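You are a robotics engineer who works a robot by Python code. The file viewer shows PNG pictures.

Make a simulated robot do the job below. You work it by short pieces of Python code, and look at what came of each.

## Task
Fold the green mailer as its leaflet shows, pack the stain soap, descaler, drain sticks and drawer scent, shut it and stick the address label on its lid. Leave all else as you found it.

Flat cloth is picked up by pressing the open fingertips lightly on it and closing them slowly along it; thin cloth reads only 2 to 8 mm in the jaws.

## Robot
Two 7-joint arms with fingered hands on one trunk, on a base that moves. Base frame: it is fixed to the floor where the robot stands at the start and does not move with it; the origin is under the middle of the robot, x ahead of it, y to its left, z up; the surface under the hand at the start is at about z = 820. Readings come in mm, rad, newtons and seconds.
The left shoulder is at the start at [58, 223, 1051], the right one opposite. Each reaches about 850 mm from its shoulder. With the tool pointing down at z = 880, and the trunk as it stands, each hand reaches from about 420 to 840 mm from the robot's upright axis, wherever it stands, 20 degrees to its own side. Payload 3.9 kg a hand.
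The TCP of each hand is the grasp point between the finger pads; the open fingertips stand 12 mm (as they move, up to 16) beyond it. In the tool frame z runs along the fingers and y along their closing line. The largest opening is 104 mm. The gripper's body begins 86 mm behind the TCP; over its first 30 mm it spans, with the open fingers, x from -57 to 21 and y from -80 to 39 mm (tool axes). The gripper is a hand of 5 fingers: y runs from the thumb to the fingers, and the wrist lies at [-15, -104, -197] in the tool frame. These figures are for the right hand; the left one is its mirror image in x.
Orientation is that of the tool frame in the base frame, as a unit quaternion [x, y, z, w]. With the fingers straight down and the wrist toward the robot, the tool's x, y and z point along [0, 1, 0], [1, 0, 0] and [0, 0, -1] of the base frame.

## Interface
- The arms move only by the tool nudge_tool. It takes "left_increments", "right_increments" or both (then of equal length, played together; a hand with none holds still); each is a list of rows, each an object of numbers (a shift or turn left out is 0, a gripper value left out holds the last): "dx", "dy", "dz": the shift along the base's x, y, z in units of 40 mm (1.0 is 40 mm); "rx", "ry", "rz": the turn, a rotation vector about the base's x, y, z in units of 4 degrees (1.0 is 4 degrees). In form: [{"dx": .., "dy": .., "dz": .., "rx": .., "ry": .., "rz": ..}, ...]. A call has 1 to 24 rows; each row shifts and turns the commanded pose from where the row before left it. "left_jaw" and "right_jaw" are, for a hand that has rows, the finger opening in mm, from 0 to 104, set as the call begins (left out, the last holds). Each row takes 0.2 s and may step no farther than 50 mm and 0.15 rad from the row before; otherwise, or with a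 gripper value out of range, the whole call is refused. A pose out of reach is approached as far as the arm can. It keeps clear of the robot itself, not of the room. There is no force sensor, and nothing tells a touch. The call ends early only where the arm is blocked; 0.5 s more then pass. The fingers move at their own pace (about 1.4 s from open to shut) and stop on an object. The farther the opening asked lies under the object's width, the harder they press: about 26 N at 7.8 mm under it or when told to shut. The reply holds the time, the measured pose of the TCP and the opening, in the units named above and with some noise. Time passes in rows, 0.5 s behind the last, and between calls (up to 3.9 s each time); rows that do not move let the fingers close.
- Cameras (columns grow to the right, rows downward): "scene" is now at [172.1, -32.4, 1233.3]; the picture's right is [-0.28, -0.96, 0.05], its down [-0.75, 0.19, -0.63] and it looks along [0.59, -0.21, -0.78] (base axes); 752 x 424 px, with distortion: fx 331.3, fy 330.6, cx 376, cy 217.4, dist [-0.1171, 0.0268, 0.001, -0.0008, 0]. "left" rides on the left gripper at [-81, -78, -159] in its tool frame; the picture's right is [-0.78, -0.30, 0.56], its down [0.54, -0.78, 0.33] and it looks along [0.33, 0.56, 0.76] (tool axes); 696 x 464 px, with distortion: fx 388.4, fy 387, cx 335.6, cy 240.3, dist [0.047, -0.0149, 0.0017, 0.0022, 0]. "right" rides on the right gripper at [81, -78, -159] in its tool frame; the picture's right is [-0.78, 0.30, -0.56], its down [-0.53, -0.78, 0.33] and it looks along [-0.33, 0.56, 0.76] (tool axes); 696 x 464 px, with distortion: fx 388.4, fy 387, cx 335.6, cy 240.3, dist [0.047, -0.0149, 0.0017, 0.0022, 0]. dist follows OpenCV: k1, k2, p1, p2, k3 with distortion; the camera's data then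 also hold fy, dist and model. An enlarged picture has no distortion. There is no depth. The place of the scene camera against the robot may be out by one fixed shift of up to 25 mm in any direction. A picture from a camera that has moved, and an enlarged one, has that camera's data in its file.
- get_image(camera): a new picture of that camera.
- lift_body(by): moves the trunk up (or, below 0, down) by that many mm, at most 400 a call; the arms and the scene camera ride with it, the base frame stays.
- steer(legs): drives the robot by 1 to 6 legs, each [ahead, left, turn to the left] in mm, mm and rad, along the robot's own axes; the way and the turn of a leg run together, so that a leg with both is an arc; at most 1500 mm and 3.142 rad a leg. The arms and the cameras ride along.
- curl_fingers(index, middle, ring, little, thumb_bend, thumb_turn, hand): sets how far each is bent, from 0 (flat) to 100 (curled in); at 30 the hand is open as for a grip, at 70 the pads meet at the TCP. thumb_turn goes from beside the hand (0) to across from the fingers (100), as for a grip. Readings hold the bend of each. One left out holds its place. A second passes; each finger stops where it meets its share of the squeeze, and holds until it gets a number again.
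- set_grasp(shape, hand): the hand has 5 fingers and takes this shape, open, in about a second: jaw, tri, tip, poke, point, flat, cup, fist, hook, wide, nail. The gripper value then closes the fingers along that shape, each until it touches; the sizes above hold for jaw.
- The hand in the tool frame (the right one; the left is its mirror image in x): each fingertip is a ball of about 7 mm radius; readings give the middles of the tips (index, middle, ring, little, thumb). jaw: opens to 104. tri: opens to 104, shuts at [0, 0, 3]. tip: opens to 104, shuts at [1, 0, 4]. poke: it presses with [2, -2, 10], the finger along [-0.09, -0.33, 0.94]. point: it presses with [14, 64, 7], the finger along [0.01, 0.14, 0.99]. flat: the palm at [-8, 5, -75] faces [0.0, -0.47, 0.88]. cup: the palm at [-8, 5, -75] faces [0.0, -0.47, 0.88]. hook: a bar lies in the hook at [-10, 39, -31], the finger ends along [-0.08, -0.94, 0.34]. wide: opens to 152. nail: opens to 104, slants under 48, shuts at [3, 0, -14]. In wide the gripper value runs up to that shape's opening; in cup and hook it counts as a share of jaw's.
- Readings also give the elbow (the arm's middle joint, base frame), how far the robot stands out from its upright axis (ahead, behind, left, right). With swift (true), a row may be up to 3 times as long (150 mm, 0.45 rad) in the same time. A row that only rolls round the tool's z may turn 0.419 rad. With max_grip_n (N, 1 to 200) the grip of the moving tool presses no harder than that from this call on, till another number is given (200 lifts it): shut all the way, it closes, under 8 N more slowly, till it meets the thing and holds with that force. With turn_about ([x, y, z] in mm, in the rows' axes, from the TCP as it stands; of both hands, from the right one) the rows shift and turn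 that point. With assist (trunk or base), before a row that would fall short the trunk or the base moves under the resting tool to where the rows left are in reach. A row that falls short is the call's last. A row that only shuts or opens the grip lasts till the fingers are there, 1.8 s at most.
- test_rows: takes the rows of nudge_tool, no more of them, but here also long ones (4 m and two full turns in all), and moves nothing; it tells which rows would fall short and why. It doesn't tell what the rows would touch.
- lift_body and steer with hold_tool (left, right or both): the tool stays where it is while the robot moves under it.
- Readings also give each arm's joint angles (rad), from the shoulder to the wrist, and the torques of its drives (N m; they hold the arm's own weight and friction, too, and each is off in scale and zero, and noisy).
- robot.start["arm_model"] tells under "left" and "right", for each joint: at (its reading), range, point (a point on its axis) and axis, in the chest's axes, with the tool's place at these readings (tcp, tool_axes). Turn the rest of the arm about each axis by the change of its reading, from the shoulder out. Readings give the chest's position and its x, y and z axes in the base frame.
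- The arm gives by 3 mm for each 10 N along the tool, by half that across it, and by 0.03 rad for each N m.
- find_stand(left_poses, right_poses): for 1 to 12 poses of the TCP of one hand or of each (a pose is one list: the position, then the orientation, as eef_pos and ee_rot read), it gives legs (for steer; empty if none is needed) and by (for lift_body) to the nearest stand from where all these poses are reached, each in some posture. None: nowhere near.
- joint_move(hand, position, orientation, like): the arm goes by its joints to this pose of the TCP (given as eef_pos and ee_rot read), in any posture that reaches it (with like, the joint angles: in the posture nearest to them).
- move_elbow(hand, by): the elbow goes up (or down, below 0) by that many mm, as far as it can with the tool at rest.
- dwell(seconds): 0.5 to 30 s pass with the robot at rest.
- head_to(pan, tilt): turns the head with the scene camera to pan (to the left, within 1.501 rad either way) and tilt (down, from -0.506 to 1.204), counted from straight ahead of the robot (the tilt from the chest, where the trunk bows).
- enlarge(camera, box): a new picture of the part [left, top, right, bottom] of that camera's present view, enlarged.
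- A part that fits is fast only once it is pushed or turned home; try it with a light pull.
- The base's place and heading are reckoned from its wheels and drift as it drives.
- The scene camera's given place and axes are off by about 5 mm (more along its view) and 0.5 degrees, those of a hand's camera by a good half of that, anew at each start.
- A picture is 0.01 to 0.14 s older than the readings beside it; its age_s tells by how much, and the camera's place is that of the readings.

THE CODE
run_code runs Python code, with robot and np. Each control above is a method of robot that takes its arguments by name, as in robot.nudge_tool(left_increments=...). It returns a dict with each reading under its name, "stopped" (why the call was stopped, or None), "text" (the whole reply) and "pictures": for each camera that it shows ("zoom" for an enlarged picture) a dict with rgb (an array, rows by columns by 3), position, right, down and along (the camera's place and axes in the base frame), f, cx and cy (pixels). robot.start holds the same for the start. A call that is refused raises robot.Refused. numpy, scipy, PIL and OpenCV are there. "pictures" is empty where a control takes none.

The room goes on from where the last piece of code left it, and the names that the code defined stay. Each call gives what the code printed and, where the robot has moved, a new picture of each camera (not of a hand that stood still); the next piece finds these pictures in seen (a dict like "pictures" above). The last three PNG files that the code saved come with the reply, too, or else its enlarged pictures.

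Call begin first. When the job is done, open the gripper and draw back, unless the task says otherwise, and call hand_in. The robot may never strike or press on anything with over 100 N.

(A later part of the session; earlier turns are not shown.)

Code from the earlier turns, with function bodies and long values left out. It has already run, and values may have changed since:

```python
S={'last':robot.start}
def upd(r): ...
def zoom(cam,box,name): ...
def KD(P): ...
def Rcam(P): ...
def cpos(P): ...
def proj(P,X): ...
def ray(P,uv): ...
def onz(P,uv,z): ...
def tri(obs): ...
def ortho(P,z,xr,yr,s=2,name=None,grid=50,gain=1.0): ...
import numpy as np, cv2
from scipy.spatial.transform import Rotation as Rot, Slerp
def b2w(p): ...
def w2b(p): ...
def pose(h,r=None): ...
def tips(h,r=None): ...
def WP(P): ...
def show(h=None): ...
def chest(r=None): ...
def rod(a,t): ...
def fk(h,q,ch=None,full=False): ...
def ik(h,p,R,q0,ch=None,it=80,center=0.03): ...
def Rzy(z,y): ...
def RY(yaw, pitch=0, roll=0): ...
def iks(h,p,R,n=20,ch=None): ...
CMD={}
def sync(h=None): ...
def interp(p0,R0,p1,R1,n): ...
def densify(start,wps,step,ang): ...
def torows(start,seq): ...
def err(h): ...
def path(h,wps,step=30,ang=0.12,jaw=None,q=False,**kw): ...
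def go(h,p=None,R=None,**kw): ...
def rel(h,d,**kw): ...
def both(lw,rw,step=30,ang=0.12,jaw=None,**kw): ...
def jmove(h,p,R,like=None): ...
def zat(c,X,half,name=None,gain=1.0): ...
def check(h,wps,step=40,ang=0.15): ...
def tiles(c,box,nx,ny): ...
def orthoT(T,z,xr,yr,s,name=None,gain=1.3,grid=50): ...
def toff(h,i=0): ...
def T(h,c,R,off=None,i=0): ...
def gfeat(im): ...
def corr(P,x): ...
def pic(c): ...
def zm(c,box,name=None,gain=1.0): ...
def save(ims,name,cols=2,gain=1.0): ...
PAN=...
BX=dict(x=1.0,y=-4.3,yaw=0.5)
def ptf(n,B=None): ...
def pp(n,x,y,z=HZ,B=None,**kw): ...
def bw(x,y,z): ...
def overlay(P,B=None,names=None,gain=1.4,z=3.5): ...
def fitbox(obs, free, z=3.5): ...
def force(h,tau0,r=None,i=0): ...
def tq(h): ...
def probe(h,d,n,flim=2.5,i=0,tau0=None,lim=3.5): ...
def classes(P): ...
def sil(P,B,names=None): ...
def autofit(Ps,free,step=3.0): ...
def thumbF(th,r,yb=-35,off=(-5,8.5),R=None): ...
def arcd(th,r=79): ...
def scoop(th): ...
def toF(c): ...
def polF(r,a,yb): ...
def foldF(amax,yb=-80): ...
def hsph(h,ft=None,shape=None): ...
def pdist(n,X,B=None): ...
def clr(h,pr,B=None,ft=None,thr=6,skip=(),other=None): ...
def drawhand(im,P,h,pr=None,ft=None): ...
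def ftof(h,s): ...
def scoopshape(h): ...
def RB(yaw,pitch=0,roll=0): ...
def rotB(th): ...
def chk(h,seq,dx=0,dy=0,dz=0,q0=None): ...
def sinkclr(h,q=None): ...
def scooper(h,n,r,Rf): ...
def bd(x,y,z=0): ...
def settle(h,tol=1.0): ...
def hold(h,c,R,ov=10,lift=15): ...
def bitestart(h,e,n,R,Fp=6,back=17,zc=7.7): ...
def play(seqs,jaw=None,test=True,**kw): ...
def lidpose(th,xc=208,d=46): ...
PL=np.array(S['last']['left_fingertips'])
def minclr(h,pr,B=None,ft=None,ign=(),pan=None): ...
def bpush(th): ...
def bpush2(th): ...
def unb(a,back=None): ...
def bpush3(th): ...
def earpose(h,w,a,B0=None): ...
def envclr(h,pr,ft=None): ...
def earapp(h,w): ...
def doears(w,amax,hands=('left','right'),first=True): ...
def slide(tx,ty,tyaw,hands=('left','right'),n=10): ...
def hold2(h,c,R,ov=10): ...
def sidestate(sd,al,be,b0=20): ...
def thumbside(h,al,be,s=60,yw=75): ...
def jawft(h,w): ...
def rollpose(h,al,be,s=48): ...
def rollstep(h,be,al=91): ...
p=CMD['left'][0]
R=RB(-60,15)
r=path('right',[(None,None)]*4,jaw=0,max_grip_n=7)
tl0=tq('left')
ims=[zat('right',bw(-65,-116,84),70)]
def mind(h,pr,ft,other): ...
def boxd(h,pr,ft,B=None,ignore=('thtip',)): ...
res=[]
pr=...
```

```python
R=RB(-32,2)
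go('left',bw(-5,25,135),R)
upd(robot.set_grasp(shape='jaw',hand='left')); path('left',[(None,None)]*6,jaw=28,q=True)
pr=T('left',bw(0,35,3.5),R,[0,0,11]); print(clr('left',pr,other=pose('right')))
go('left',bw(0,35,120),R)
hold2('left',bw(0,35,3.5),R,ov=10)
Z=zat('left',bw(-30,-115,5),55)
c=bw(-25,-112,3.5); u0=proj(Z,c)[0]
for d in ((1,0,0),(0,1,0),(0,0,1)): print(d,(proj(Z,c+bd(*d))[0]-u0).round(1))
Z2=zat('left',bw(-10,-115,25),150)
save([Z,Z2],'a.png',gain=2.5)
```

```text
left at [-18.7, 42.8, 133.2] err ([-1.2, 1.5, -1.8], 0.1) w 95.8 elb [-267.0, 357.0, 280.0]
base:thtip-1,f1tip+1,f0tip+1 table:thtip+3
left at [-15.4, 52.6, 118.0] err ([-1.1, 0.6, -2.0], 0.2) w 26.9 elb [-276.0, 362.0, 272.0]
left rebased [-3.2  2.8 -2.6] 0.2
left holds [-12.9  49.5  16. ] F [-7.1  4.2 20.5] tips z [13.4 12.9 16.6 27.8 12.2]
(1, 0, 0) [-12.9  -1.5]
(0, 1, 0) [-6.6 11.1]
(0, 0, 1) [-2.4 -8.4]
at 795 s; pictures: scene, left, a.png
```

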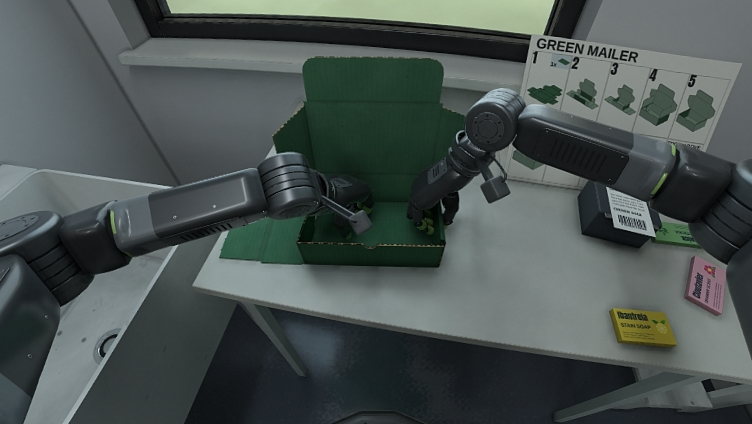

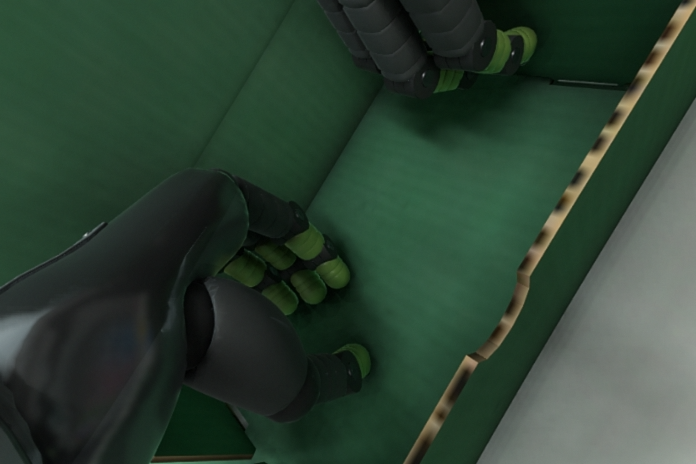

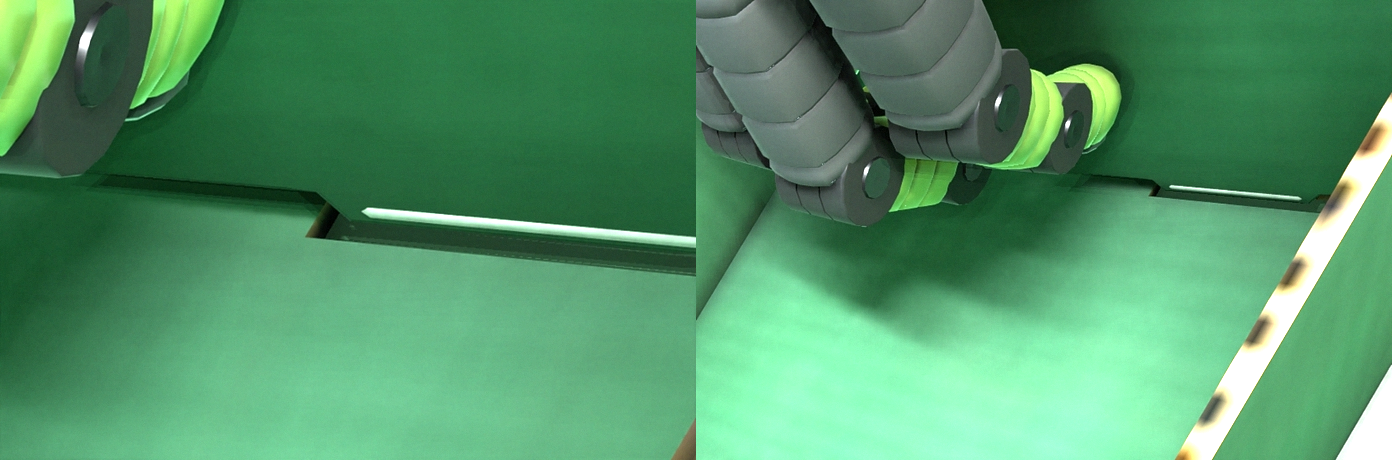

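```python
p=CMD['left'][0]
path('left',[(p+[0,0,25],None),(p+[0,0,135],None)],step=20)
ft=np.array(S['last']['left_fingertips']); print(ft)
R=RB(-108,12,22)
pr=T('left',bw(-61,-114.5,92),R,ft[4]); print(clr('left',pr,other=pose('right'),thr=10))
w1=(bw(-85,10,150),R); w2=(pr[0]+bd(-25,0,45),R); w3=(pr[0]+[0,0,15],R)
for s in densify(CMD['left'],[w1,w2,w3],25,0.2): print(s[0].round(),clr('left',s,other=pose('right'),thr=10))
check('left',[w1,w2,w3])
```

```text
left at [-14.9, 49.8, 139.5] err ([-0.3, -2.4, 0.0], 0.3) w 27.4 elb [-270.0, 355.0, 281.0]
[[ -6.1  21.    3.3]
 [ 11.5  21.4   3.9]
 [ 27.   22.1   0.3]
 [ 41.9  23.5 -10.9]
 [ -0.3 -22.1   3. ]]
Fer:thtip+3 Sr:thtip+2 Pr:thtip-2,th+9 Ir:thtip-2,th+9 hands:palm/cam+8
[-25.  47. 141.] 
[-34.  42. 142.] 
[-44.  38. 143.] 
[-54.  33. 145.] 
[-64.  28. 146.] 
[-74.  23. 147.] 
[-84.  18. 149.] 
[-94.  13. 150.] 
[-92. -11. 149.] 
[-89. -34. 148.] 
[-87. -58. 147.] hands:f2/cam+29
[-85. -82. 146.] hands:f2/cam+9
[ -82. -106.  145.] hands:f2/cam-6
[ -80. -130.  144.] hands:palm/cam-22
[ -68. -128.  129.] hands:palm/cam-15
[ -55. -126.  114.] hands:palm/cam-5
 ok margin 0.46 lowest elbow 209 q [ 1.19  0.33 -1.21  1.73  1.49 -0.96 -0.86]
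at 797 s; pictures: scene, left
```

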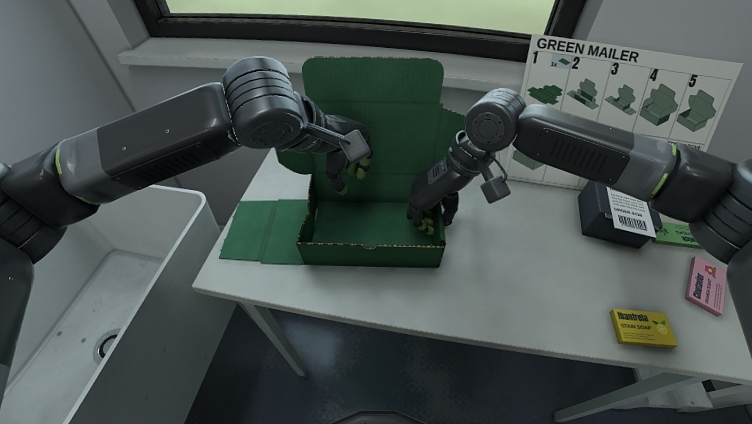

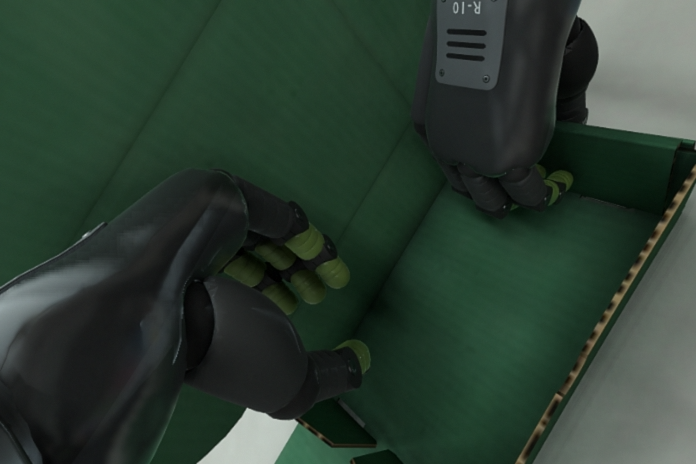

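```python
def wallpinch(h,x=0,z=38,pit=10,w=10,y=116.5,yw=87):
    sg=1 if h=='left' else -1
    return T(h,bw(x,sg*y,z),RB(-sg*yw,pit),[0,0,3.5])
ftr=jawft('right',10)
for xs in (0,12):
  for pit in (5,15,25):
    prr=wallpinch('right',xs,38,pit)
    o=(prr[0],prr[1],ftr); best=[]
    for yw in (-80,-95,-110):
      for lp in (5,15):
        for ro in (5,12,20):
            pr=T('left',bw(-61,-114.5,92),RB(yw,lp,ro),ft[4])
            a=min(mind('left',pr,ft,o),mind('left',(pr[0]+[0,0,20],pr[1]),ft,o)); best.append((round(a),yw,lp,ro))
    print(xs,pit,clr('right',prr,ft=ftr,skip=('Sr','Ir','Fer','Ber'),thr=12),envclr('right',prr,ftr),sorted(best)[::-1][:5])
```

```text
0 5 Pr:f3+11 [('leaf', 'wrist', 187), ('disp', 'wrist', 189)] [(13, -110, 15, 20), (13, -110, 5, 20), (11, -110, 5, 12), (10, -110, 5, 5), (9, -110, 15, 12)]
0 15 Pr:f3+4,f0+10,f2+11 [('leaf', 'wrist', 173), ('disp', 'wrist', 150)] [(15, -110, 15, 20), (12, -110, 5, 20), (10, -110, 15, 12), (8, -110, 5, 12), (5, -110, 15, 5)]
0 25 Pr:f3-2,f0+7,f2+7 [('leaf', 'wrist', 158), ('disp', 'wrist', 112)] [(13, -110, 15, 20), (12, -110, 5, 20), (9, -110, 5, 12), (8, -110, 15, 12), (7, -110, 5, 5)]
12 5 Pr:f3+11 [('leaf', 'wrist', 177), ('disp', 'wrist', 192)] [(17, -110, 15, 5), (15, -110, 15, 20), (15, -110, 15, 12), (15, -110, 5, 20), (15, -110, 5, 5)]
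12 15 Pr:f3+4,f0+10,f2+11 [('leaf', 'wrist', 162), ('disp', 'wrist', 153)] [(26, -110, 15, 20), (23, -110, 5, 20), (21, -110, 15, 12), (19, -110, 5, 12), (17, -110, 15, 5)]
12 25 Pr:f3-2,f0+7,f2+7 [('leaf', 'wrist', 147), ('disp', 'wrist', 114)] [(25, -110, 15, 20), (24, -110, 5, 20), (21, -110, 5, 12), (20, -110, 15, 12), (19, -110, 5, 5)]
at 797 s; pictures: none, as the robot has not moved
```

```python
R=RB(-32,2)
hold2('left',bw(0,35,3.5),R,ov=8)
p,Rr=pose('right'); print(p, S['last']['right_fingertips'])
# open to a loose straddle while centring the hand on the wall
pr0=wallpinch('right',-14,40,-15,y=114)
path('right',[pr0,pr0,pr0],step=4,jaw=26,max_grip_n=200); print(S['last']['right_fingertips'])
pr1=wallpinch('right',12,38,12,y=114)
path('right',[pr1],step=6,ang=0.08); settle('right')
pr2=wallpinch('right',12,38,12,y=117)
path('right',[pr2],jaw=17); path('right',[pr2]*3,jaw=10); print(S['last']['right_fingertips'])
Z=zat('left',bw(-30,-115,5),55)
Z2=zat('right',bw(-65,-116,84),70)
save([Z,Z2],'a.png',gain=2.5)
```

```text
left rebased [ 2.3 -1.7 -0.2] 0.3
left holds [-15.1  50.5  14.5] F [-2.8  2.3 14.2] tips z [12.  11.5 15.1 26.4 11.4]
[  -3.42 -113.03   42.8 ] [[6.6, 22.3, 4.5], [-10.7, 21.9, 2.0], [-26.8, 23.3, 0.2], [-42.3, 20.0, -12.9], [-0.5, -0.6, 2.2]]
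right at [-3.6, -100.1, 42.5] err ([-0.0, -3.7, -0.9], 0.1) w 21.1 elb [-121.0, -419.0, 277.0]
[[5.7, 24.4, 4.2], [-11.2, 24.3, 3.4], [-26.8, 23.3, 0.2], [-42.7, 22.5, -12.8], [1.3, -10.7, 4.2]]
right at [20.4, -96.2, 41.3] err ([-1.8, -2.5, -0.1], 0.5) w 15.9 elb [-152.0, -457.0, 230.0]
right rebased [-1.4 -2.3 -0.2] 0.6
right at [21.4, -92.7, 42.2] err ([-1.3, 4.0, 0.8], 1.5) w 5.7 elb [-151.0, -455.0, 230.0]
right at [18.9, -94.3, 43.5] err ([-3.8, 2.3, 2.1], 2.7) w 0.8 elb [-147.0, -451.0, 232.0]
[[5.7, 11.1, 4.2], [-10.0, 10.6, 1.9], [-25.5, 10.9, 0.0], [-45.8, 13.0, -11.0], [-1.1, -10.1, 5.3]]
at 813 s; pictures: scene, right, left, a.png
```

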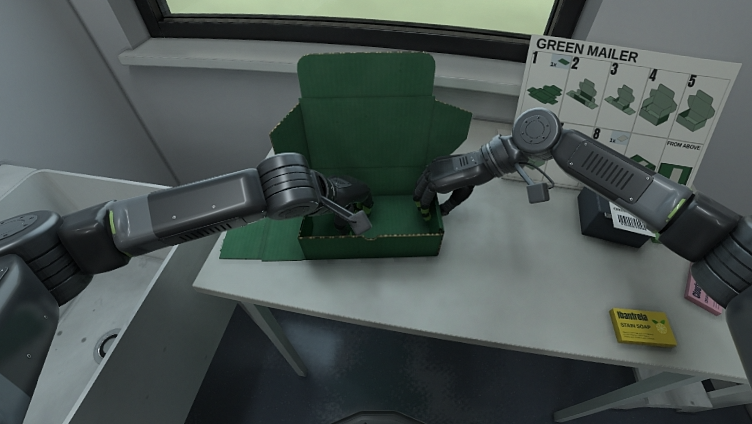

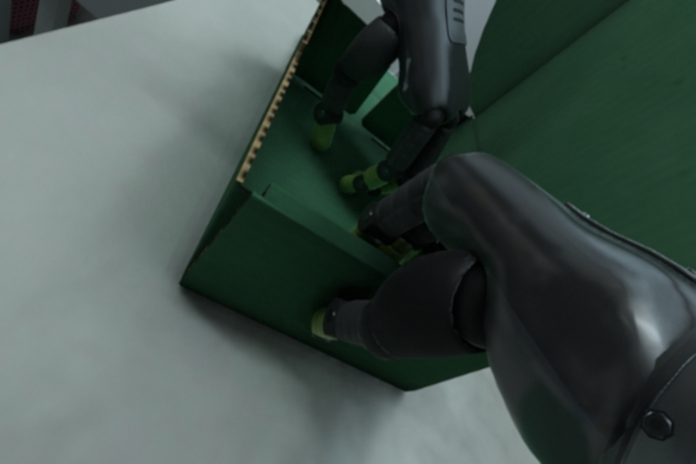

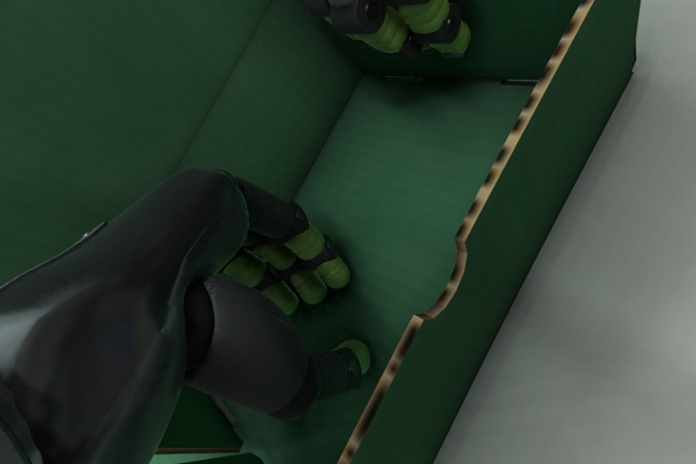

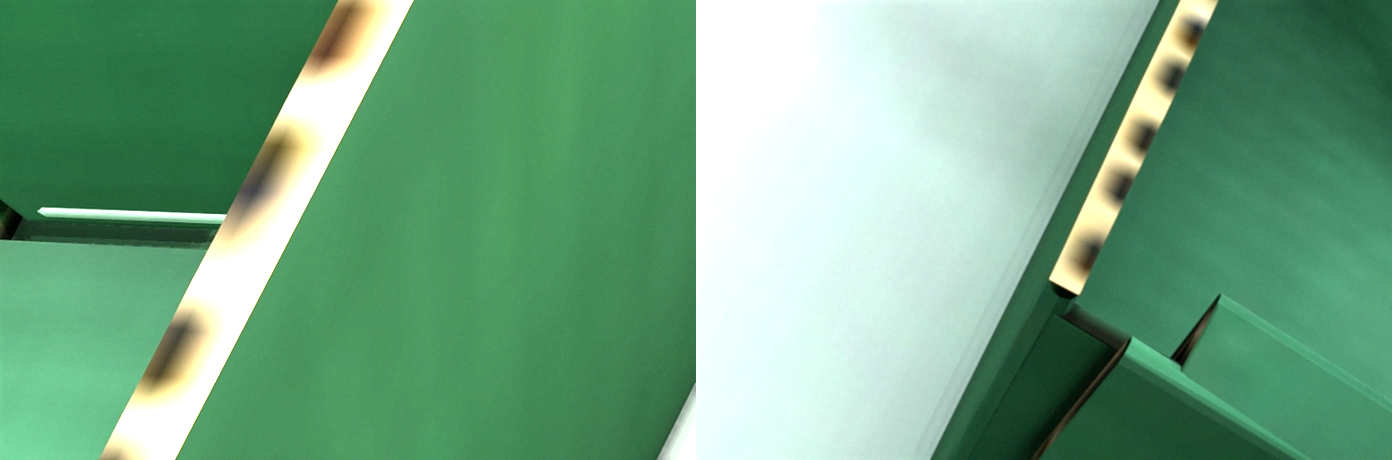

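```python
p=CMD['left'][0]
path('left',[(p+[0,0,25],None),(p+[0,0,135],None)],step=20)
rel('right',(0,0,0))
Ps=pic('scene'); Pr_=pic('right'); Pl_=pic('left')
BX.update(yaw=14,x=0)
autofit([Ps,Pr_,Pl_],['x','y','yaw','F'])
R0,t0_=ptf('base'); print('tips in box',((tips('right')-t0_)@R0).round(1).tolist())
save([overlay(Ps),overlay(Pr_,None,['base','Sr','Pr','Ir','F']),overlay(Pl_,None,['base','Ir','F','B'])],'a.png')
```

```text
left at [-15.9, 52.3, 145.1] err ([-1.3, 0.2, 3.6], 0.3) w 28.2 elb [-273.0, 363.0, 286.0]
right at [23.3, -94.9, 42.5] err ([0.5, 1.7, 1.1], 0.2) w 1.6 elb [-154.0, -455.0, 229.0]
fit {'x': 17.0, 'y': 19.7, 'yaw': 8.8, 'F': 86.2} 12896
tips in box [[-19.5, -103.7, 41.8], [0.8, -103.7, 41.9], [16.3, -101.7, 45.1], [31.0, -102.5, 57.0], [-7.1, -120.7, 36.8]]
at 819 s; pictures: scene, left, a.png
```

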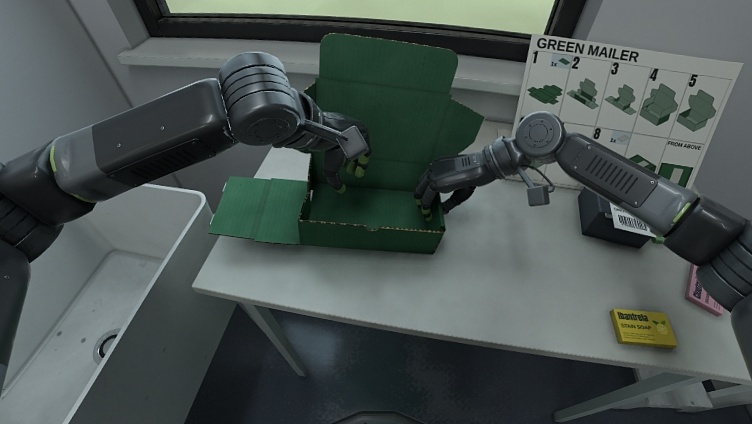

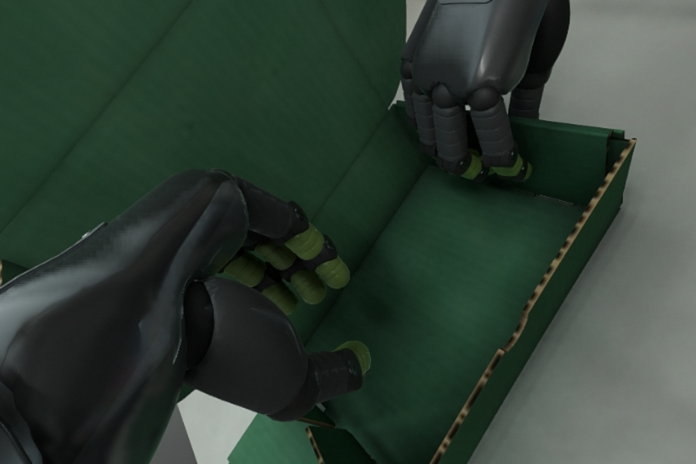

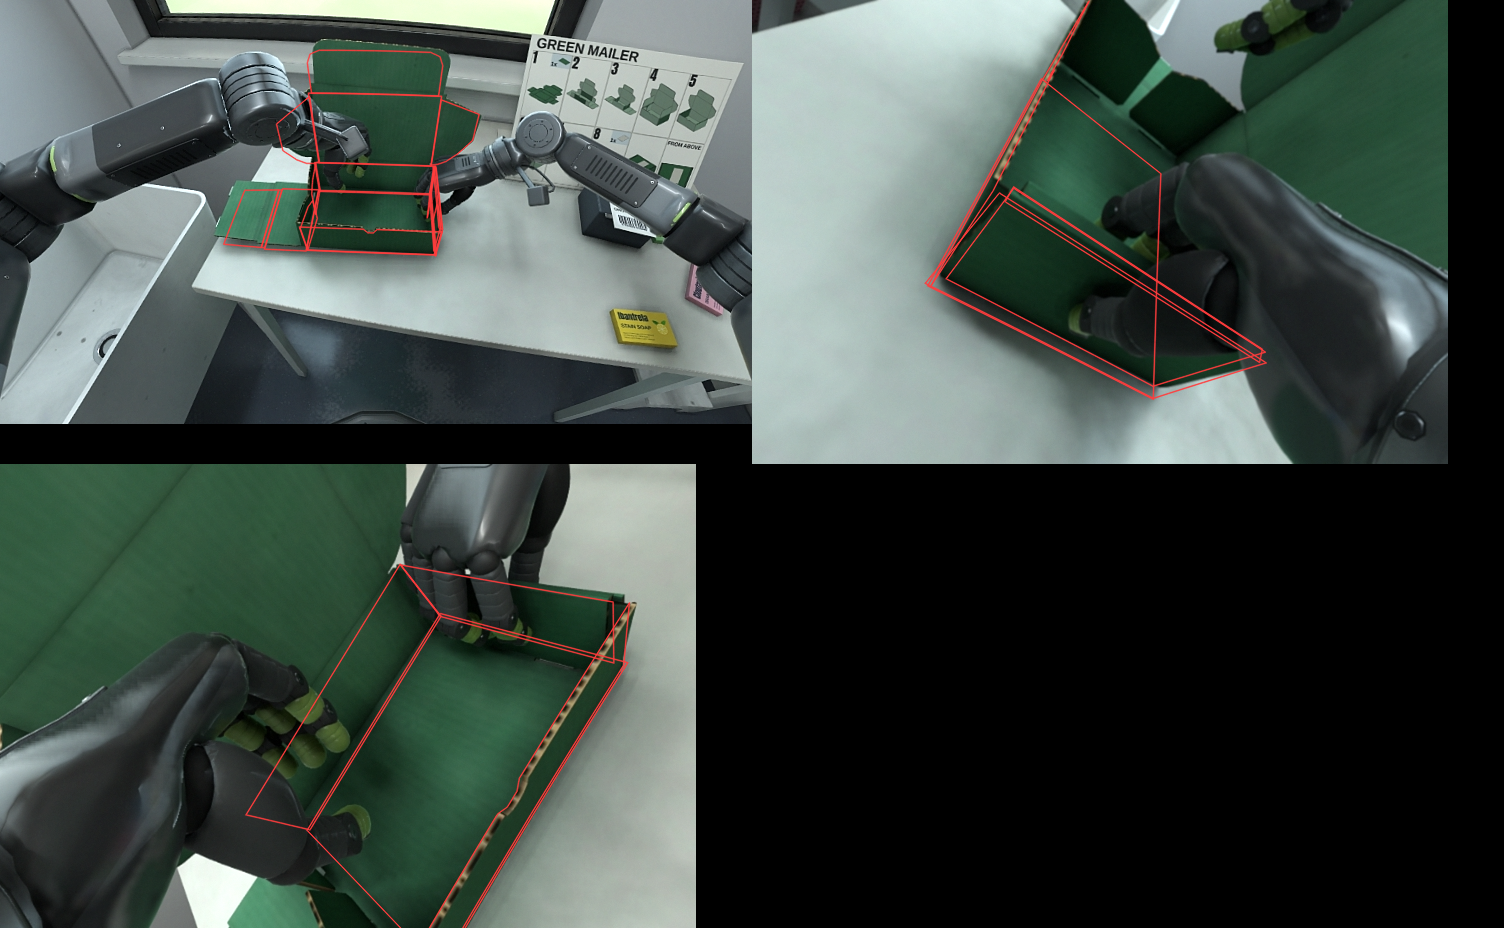

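```python
c=tips('right')[[0,1,4]].mean(0); p0,R0=CMD['right']; ax=bd(1,0,0)
Rr=Rot.from_rotvec(-ax*np.radians(12))
path('right',[(c+Rr.apply(p0-c)-[0,0,2],Rr*R0)],step=3,ang=0.04); upd(robot.dwell(seconds=1.5))
Ps=pic('scene'); Pr_=pic('right'); Pl_=pic('left')
autofit([Ps,Pr_,Pl_],['x','y','yaw','F'])
R0,t0_=ptf('base'); print('tips in box',((tips('right')-t0_)@R0).round(1).tolist(),err('right'))
save([overlay(Ps),overlay(Pr_,None,['base','Sr','Pr','Ir','F']),overlay(Pl_,None,['base','Ir','F','B'])],'a.png')
```

```text
right at [22.2, -95.0, 43.0] err ([-0.4, 1.2, 2.3], 0.3) w 0.7 elb [-134.0, -442.0, 251.0]
fit {'x': 42.5, 'y': 22.6, 'yaw': -5.1, 'F': 107.1} 25438
tips in box [[-16.9, -106.9, 39.6], [-1.3, -105.9, 41.1], [14.9, -101.2, 44.0], [28.8, -94.8, 56.4], [-7.7, -124.5, 39.3]] ([0.8, 2.5, 2.5], 0.3)
at 824 s; pictures: scene, right, a.png
```

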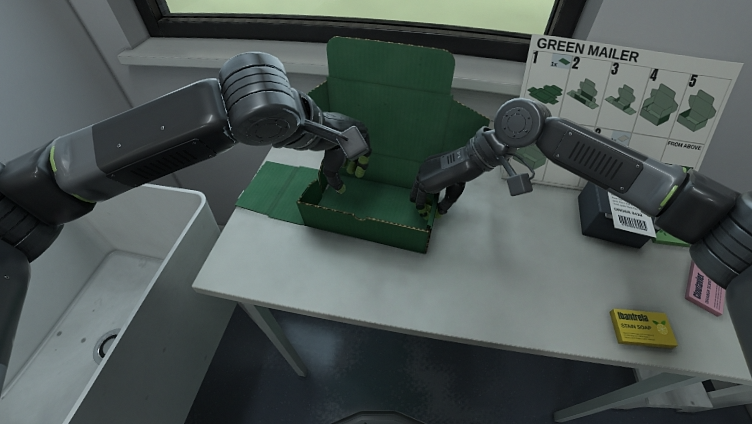

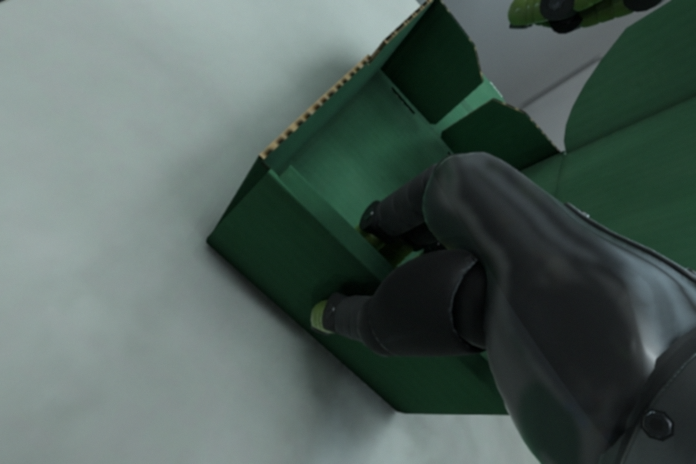

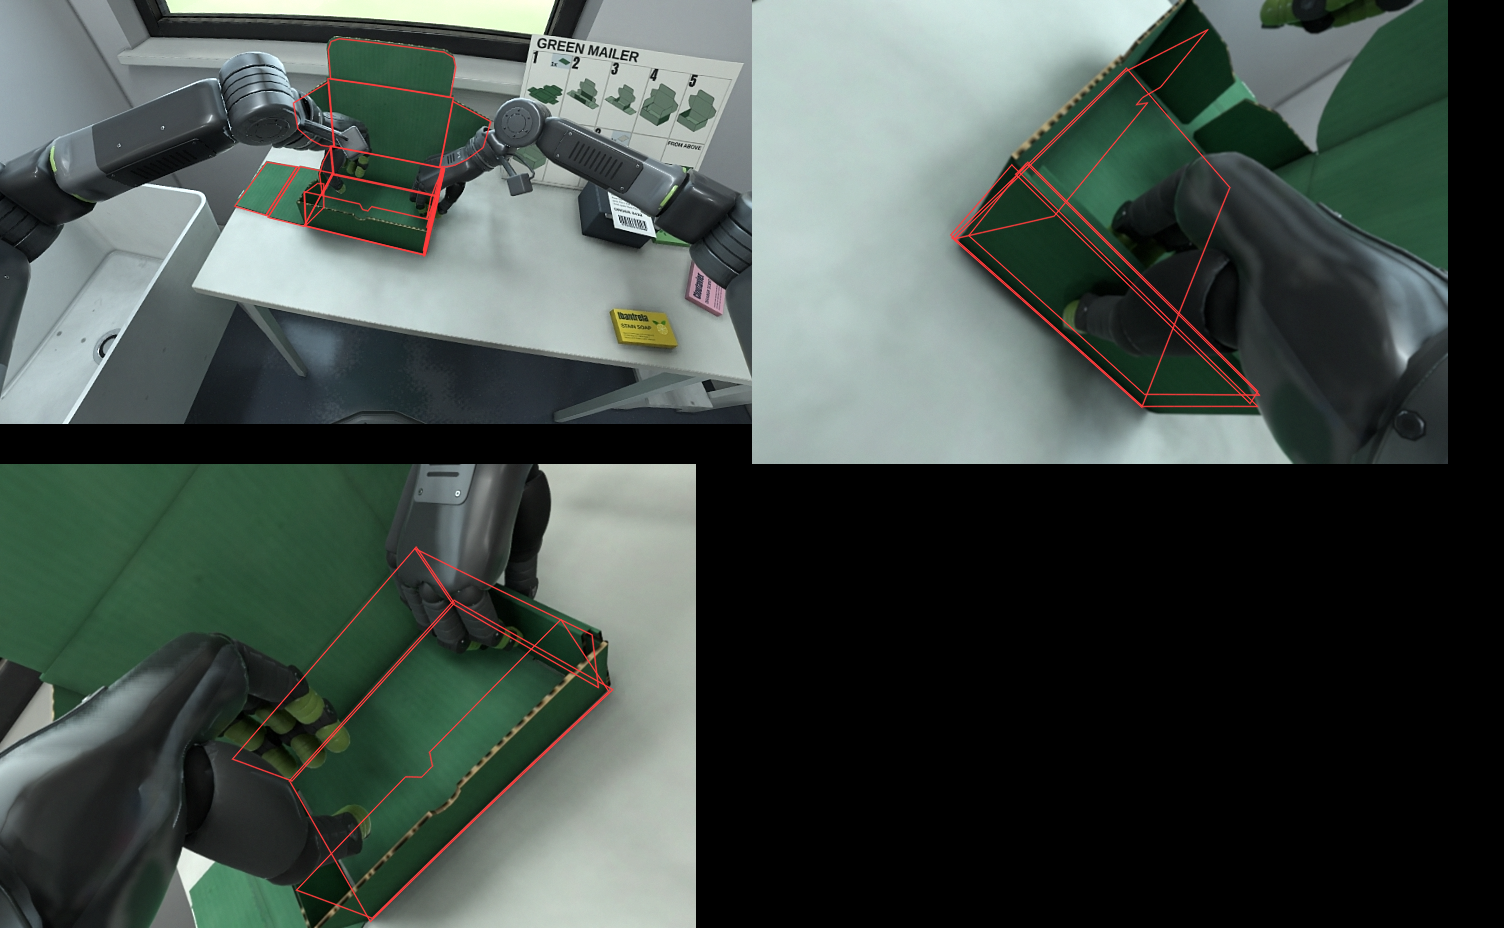

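```python
BX['F']=86
Ps=pic('scene'); Pr_=pic('right'); Pl_=pic('left')
autofit([Ps,Pr_,Pl_],['x','y','yaw'])
R=RB(-32,2)
pr=T('left',bw(0,35,3.5),R,[0,0,11]); print(clr('left',pr,other=pose('right')))
go('left',bw(-5,35,130),R)
hold2('left',bw(0,35,3.5),R,ov=11)
Ps=pic('scene'); Pr_=pic('right'); Pl_=pic('left')
autofit([Ps,Pr_,Pl_],['x','y','yaw'])
R0,t0_=ptf('base'); print('tips in box',((tips('right')-t0_)@R0).round(1).tolist(),err('right'))
Z=zat('left',bw(0,-115,10),130)
save([overlay(Ps),overlay(Pr_,None,['base','Sr','Pr','Ir','F']),overlay(Pl_,None,['base','Ir','F','B']),np.clip(Z['rgb']*2.5,0,255).astype(np.uint8)],'a.png')
```

```text
fit {'x': 11.2, 'y': 22.2, 'yaw': 11.3} 40033
base:thtip-1,f1tip+1,f0tip+1 table:thtip+2
left at [-1.0, 55.5, 131.0] err ([-0.5, -0.1, 1.0], 0.1) w 28.2 elb [-269.0, 358.0, 278.0]
left holds [ 4.1 55.9 15.3] F [-7.2  3.1 20.8] tips z [12.7 12.1 15.8 27.  11.5]
fit {'x': 18.2, 'y': 30.4, 'yaw': 9.0} 66613
tips in box [[-23.6, -112.7, 37.4], [-1.2, -116.4, 40.4], [15.6, -112.8, 42.5], [30.5, -112.1, 55.5], [-13.2, -131.9, 37.2]] ([2.0, 2.2, 1.2], 0.3)
at 836 s; pictures: scene, left, a.png
```

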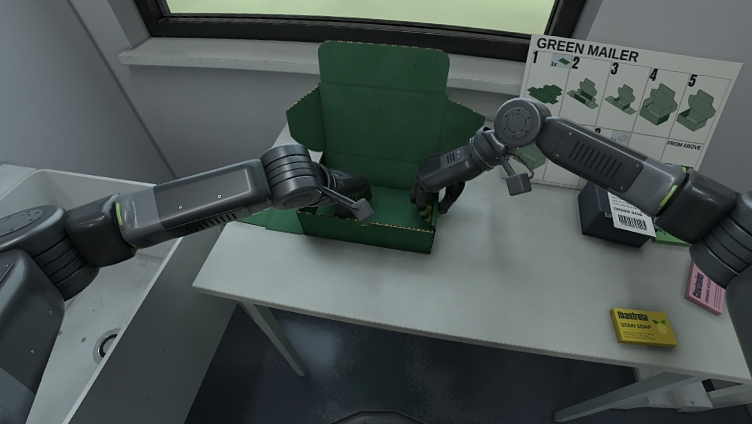

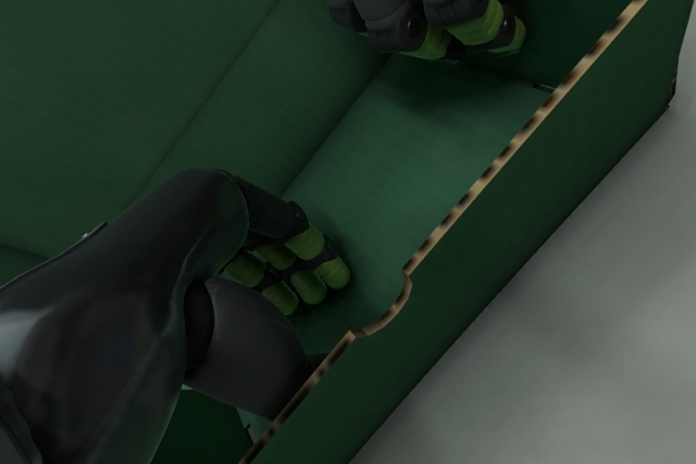

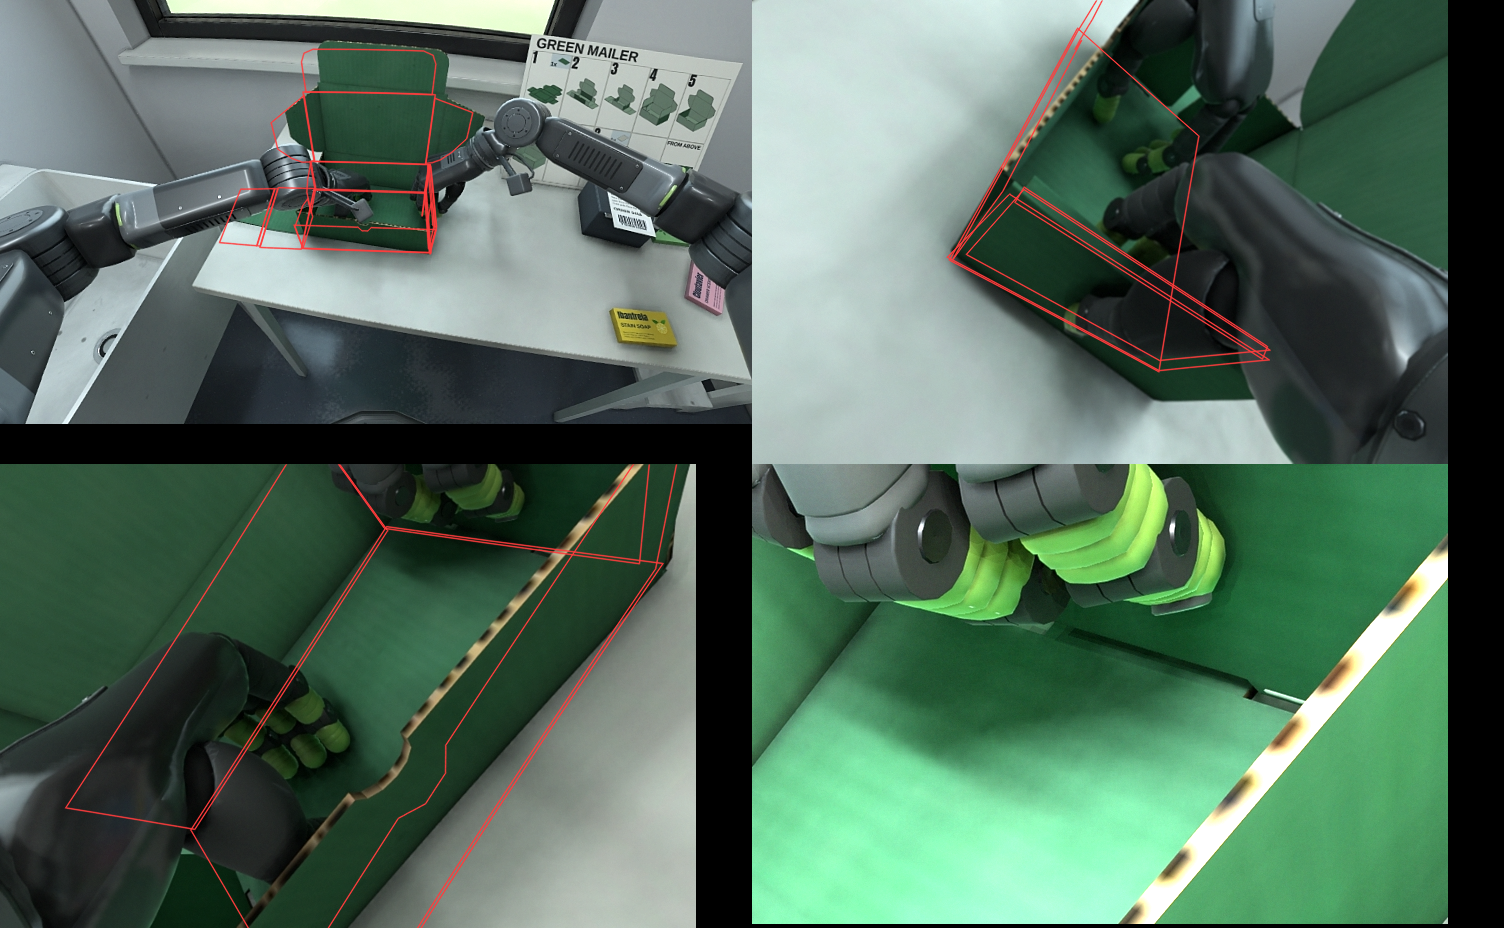

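```python
BX.update(x=33,y=22,yaw=0)
Ps=pic('scene'); Pr_=pic('right'); Pl_=pic('left')
autofit([Ps],['x','y','yaw']); autofit([Ps,Pr_],['x','y','yaw'],step=1.5)
R0,t0_=ptf('base'); print('tips in box',((tips('right')-t0_)@R0).round(1).tolist(),err('right'))
print('left tips in box',((tips('left')-t0_)@R0).round(1).tolist())
save([overlay(Ps),overlay(Pr_,None,['base','Sr','Pr','Ir','F']),overlay(Pl_,None,['base','Ir','F','B'])],'a.png')
```

```text
fit {'x': 33.8, 'y': 22.5, 'yaw': 0.8} 1188
fit {'x': 32.9, 'y': 20.8, 'yaw': -0.2} 23732
tips in box [[-20.0, -105.5, 37.4], [2.7, -105.5, 40.4], [18.7, -99.3, 42.5], [33.3, -96.2, 55.5], [-6.7, -122.8, 37.2]] ([2.0, 2.2, 1.2], 0.3)
left tips in box [[-11.4, 21.8, 12.7], [-4.8, 38.2, 12.1], [1.2, 52.5, 15.8], [7.4, 66.0, 27.0], [-50.5, 43.1, 11.5]]
at 838 s; pictures: a.png
```

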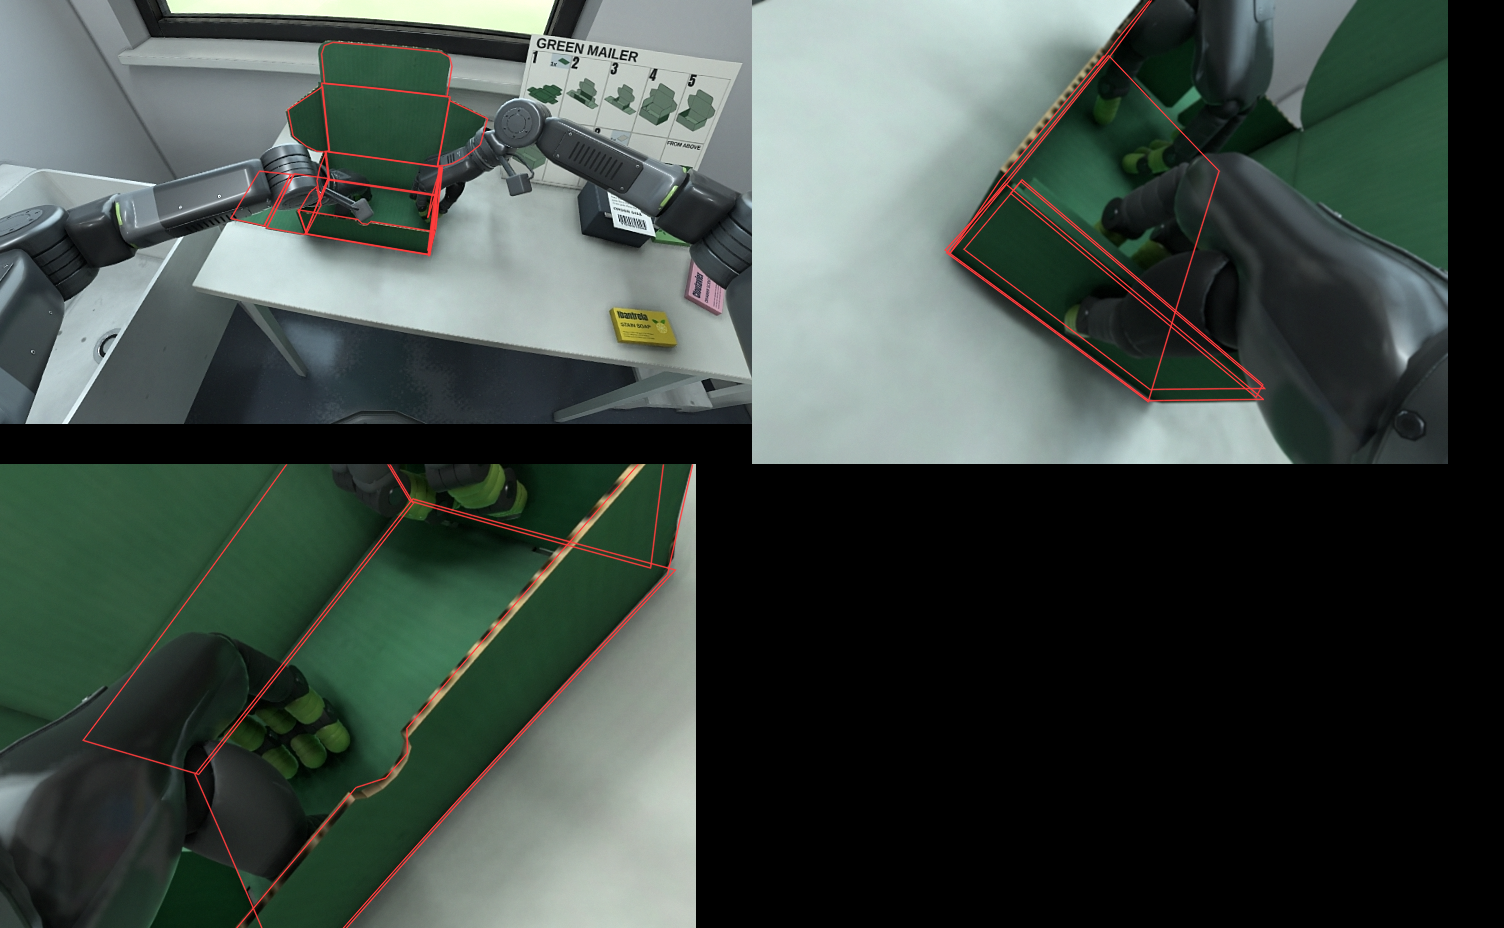

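```python
BX.update(x=33.2,y=21.3,yaw=0.2)
def thpose(h,y,z,pit,w,x=-8,yw=90):
    sg=1 if h=='left' else -1
    return T(h,bw(x,sg*y,z),RB(-sg*yw,pit),[0,-8-w/2,3])
def inbox(X):
    R0,t0_=ptf('base'); return ((np.array(X)-t0_)@R0).round(1)
for a in ((130,40,0,30),(130,60,25,30),(130,76,38,25),(130,82,42,7),(130,70,42,7)):
    pr=thpose('right',*a); f=jawft('right',a[3]); q,e,mg,pts=ik('right',pr[0],pr[1],S['last']['right_joint angles'])
    print(a,inbox(pr[0]+pr[1].apply(f[1])),clr('right',pr,ft=f,skip=('Sr','Ir','Pr','Fer','Ber'),other=pose('left'),thr=12),envclr('right',pr,f),round(e,1),round(mg,2))
path('right',[(None,None)]*4,jaw=34); print(S['last']['right_fingertips'])
path('right',[thpose('right',131,40,0,34)],step=4,ang=0.06); settle('right'); print(inbox(tips('right')))
```

```text
(130, 40, 0, 30) [  3. -85.  39.]  [('leaf', 'wrist', 194), ('disp', 'wrist', 217)] 0.0 0.82
(130, 60, 25, 30) [  3.  -88.8  78.1]  [('leaf', 'wrist', 176), ('disp', 'wrist', 137)] 0.0 0.82
(130, 76, 38, 25) [  3.  -97.9  99.8]  [('leaf', 'wrist', 165), ('disp', 'wrist', 98)] 0.0 0.74
(130, 82, 42, 7) [   3. -113.   96.]  [('leaf', 'wrist', 159), ('disp', 'wrist', 79)] 0.0 0.7
(130, 70, 42, 7) [   3. -113.   84.]  [('leaf', 'wrist', 154), ('disp', 'wrist', 71)] 0.0 0.7
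right at [22.3, -93.7, 43.0] err ([-0.4, 2.5, 2.3], 0.2) w 34.1 elb [-136.0, -440.0, 251.0]
[[4.6, 25.4, 3.9], [-11.4, 23.6, 2.8], [-27.9, 24.2, 0.1], [-42.3, 25.6, -12.4], [0.0, -25.2, 2.5]]
right at [26.6, -83.8, 45.0] err ([1.0, 0.9, 2.0], 0.3) w 34.3 elb [-132.0, -434.0, 258.0]
right rebased [0.8 0.9 2.1] 0.3
[[ -14.6  -81.8   38. ]
 [   2.3  -82.    38. ]
 [  19.4  -82.    42. ]
 [  33.8  -80.6   54.6]
 [  -8.4 -131.4   39.4]]
at 845 s; pictures: scene, right
```

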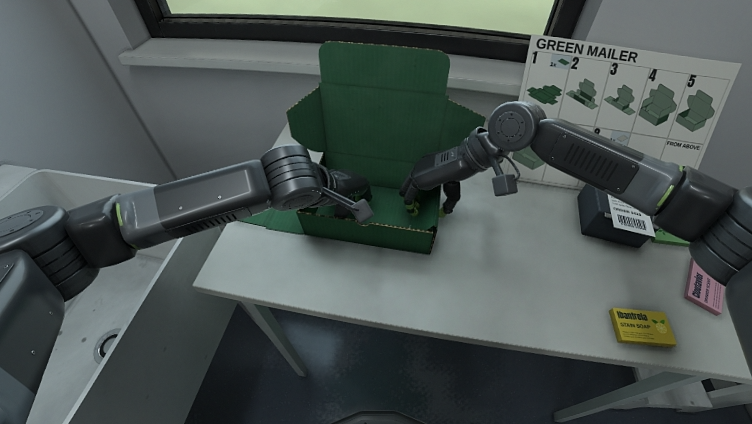

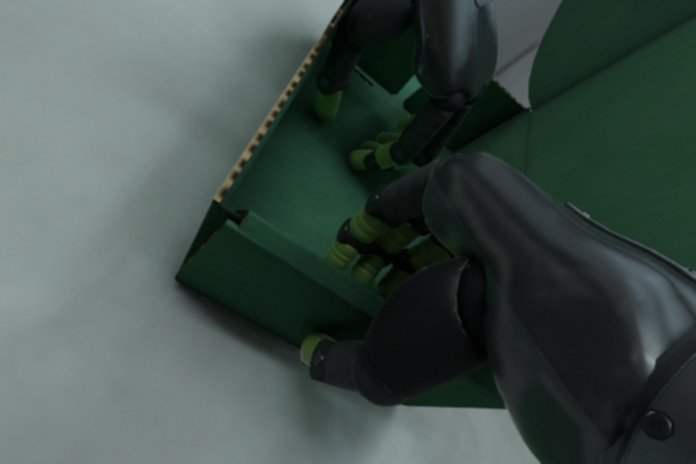

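```python
path('right',[thpose('right',130,60,25,34),thpose('right',129.5,74,40,34)],step=6,ang=0.08); print(inbox(tips('right')))
z1=zat('right',bw(-55,-105,80),110)
path('right',[thpose('right',129.5,77,44,22)],step=6,jaw=22); 
path('right',[thpose('right',129.5,81,46,12)],step=6,jaw=12); print(inbox(tips('right')))
z2=zat('right',bw(-55,-105,80),110)
z3=zat('left',bw(-20,-105,70),200)
save([z1,z2,z3],'a.png',gain=2.2)
```

```text
right at [24.9, -91.9, 91.4] err ([-0.7, -0.9, -1.0], 0.5) w 35.0 elb [-198.0, -485.0, 178.0]
[[ -14.9  -92.   104.1]
 [   2.   -92.1  104. ]
 [  19.1  -94.7  107.1]
 [  33.5 -101.8  117.6]
 [  -9.2 -131.4   71.5]]
right at [25.3, -96.3, 91.5] err ([-0.3, 0.4, -0.9], 0.4) w 29.7 elb [-201.0, -481.0, 171.0]
right at [25.4, -102.2, 92.5] err ([-0.2, -1.5, -0.7], 0.4) w 18.0 elb [-212.0, -485.0, 166.0]
[[ -14.1 -111.3   99.3]
 [   3.  -111.6   99.7]
 [  19.5 -114.1  102.6]
 [  33.2 -121.7  112.1]
 [  -9.3 -131.7   80.8]]
at 849 s; pictures: scene, right, a.png
```

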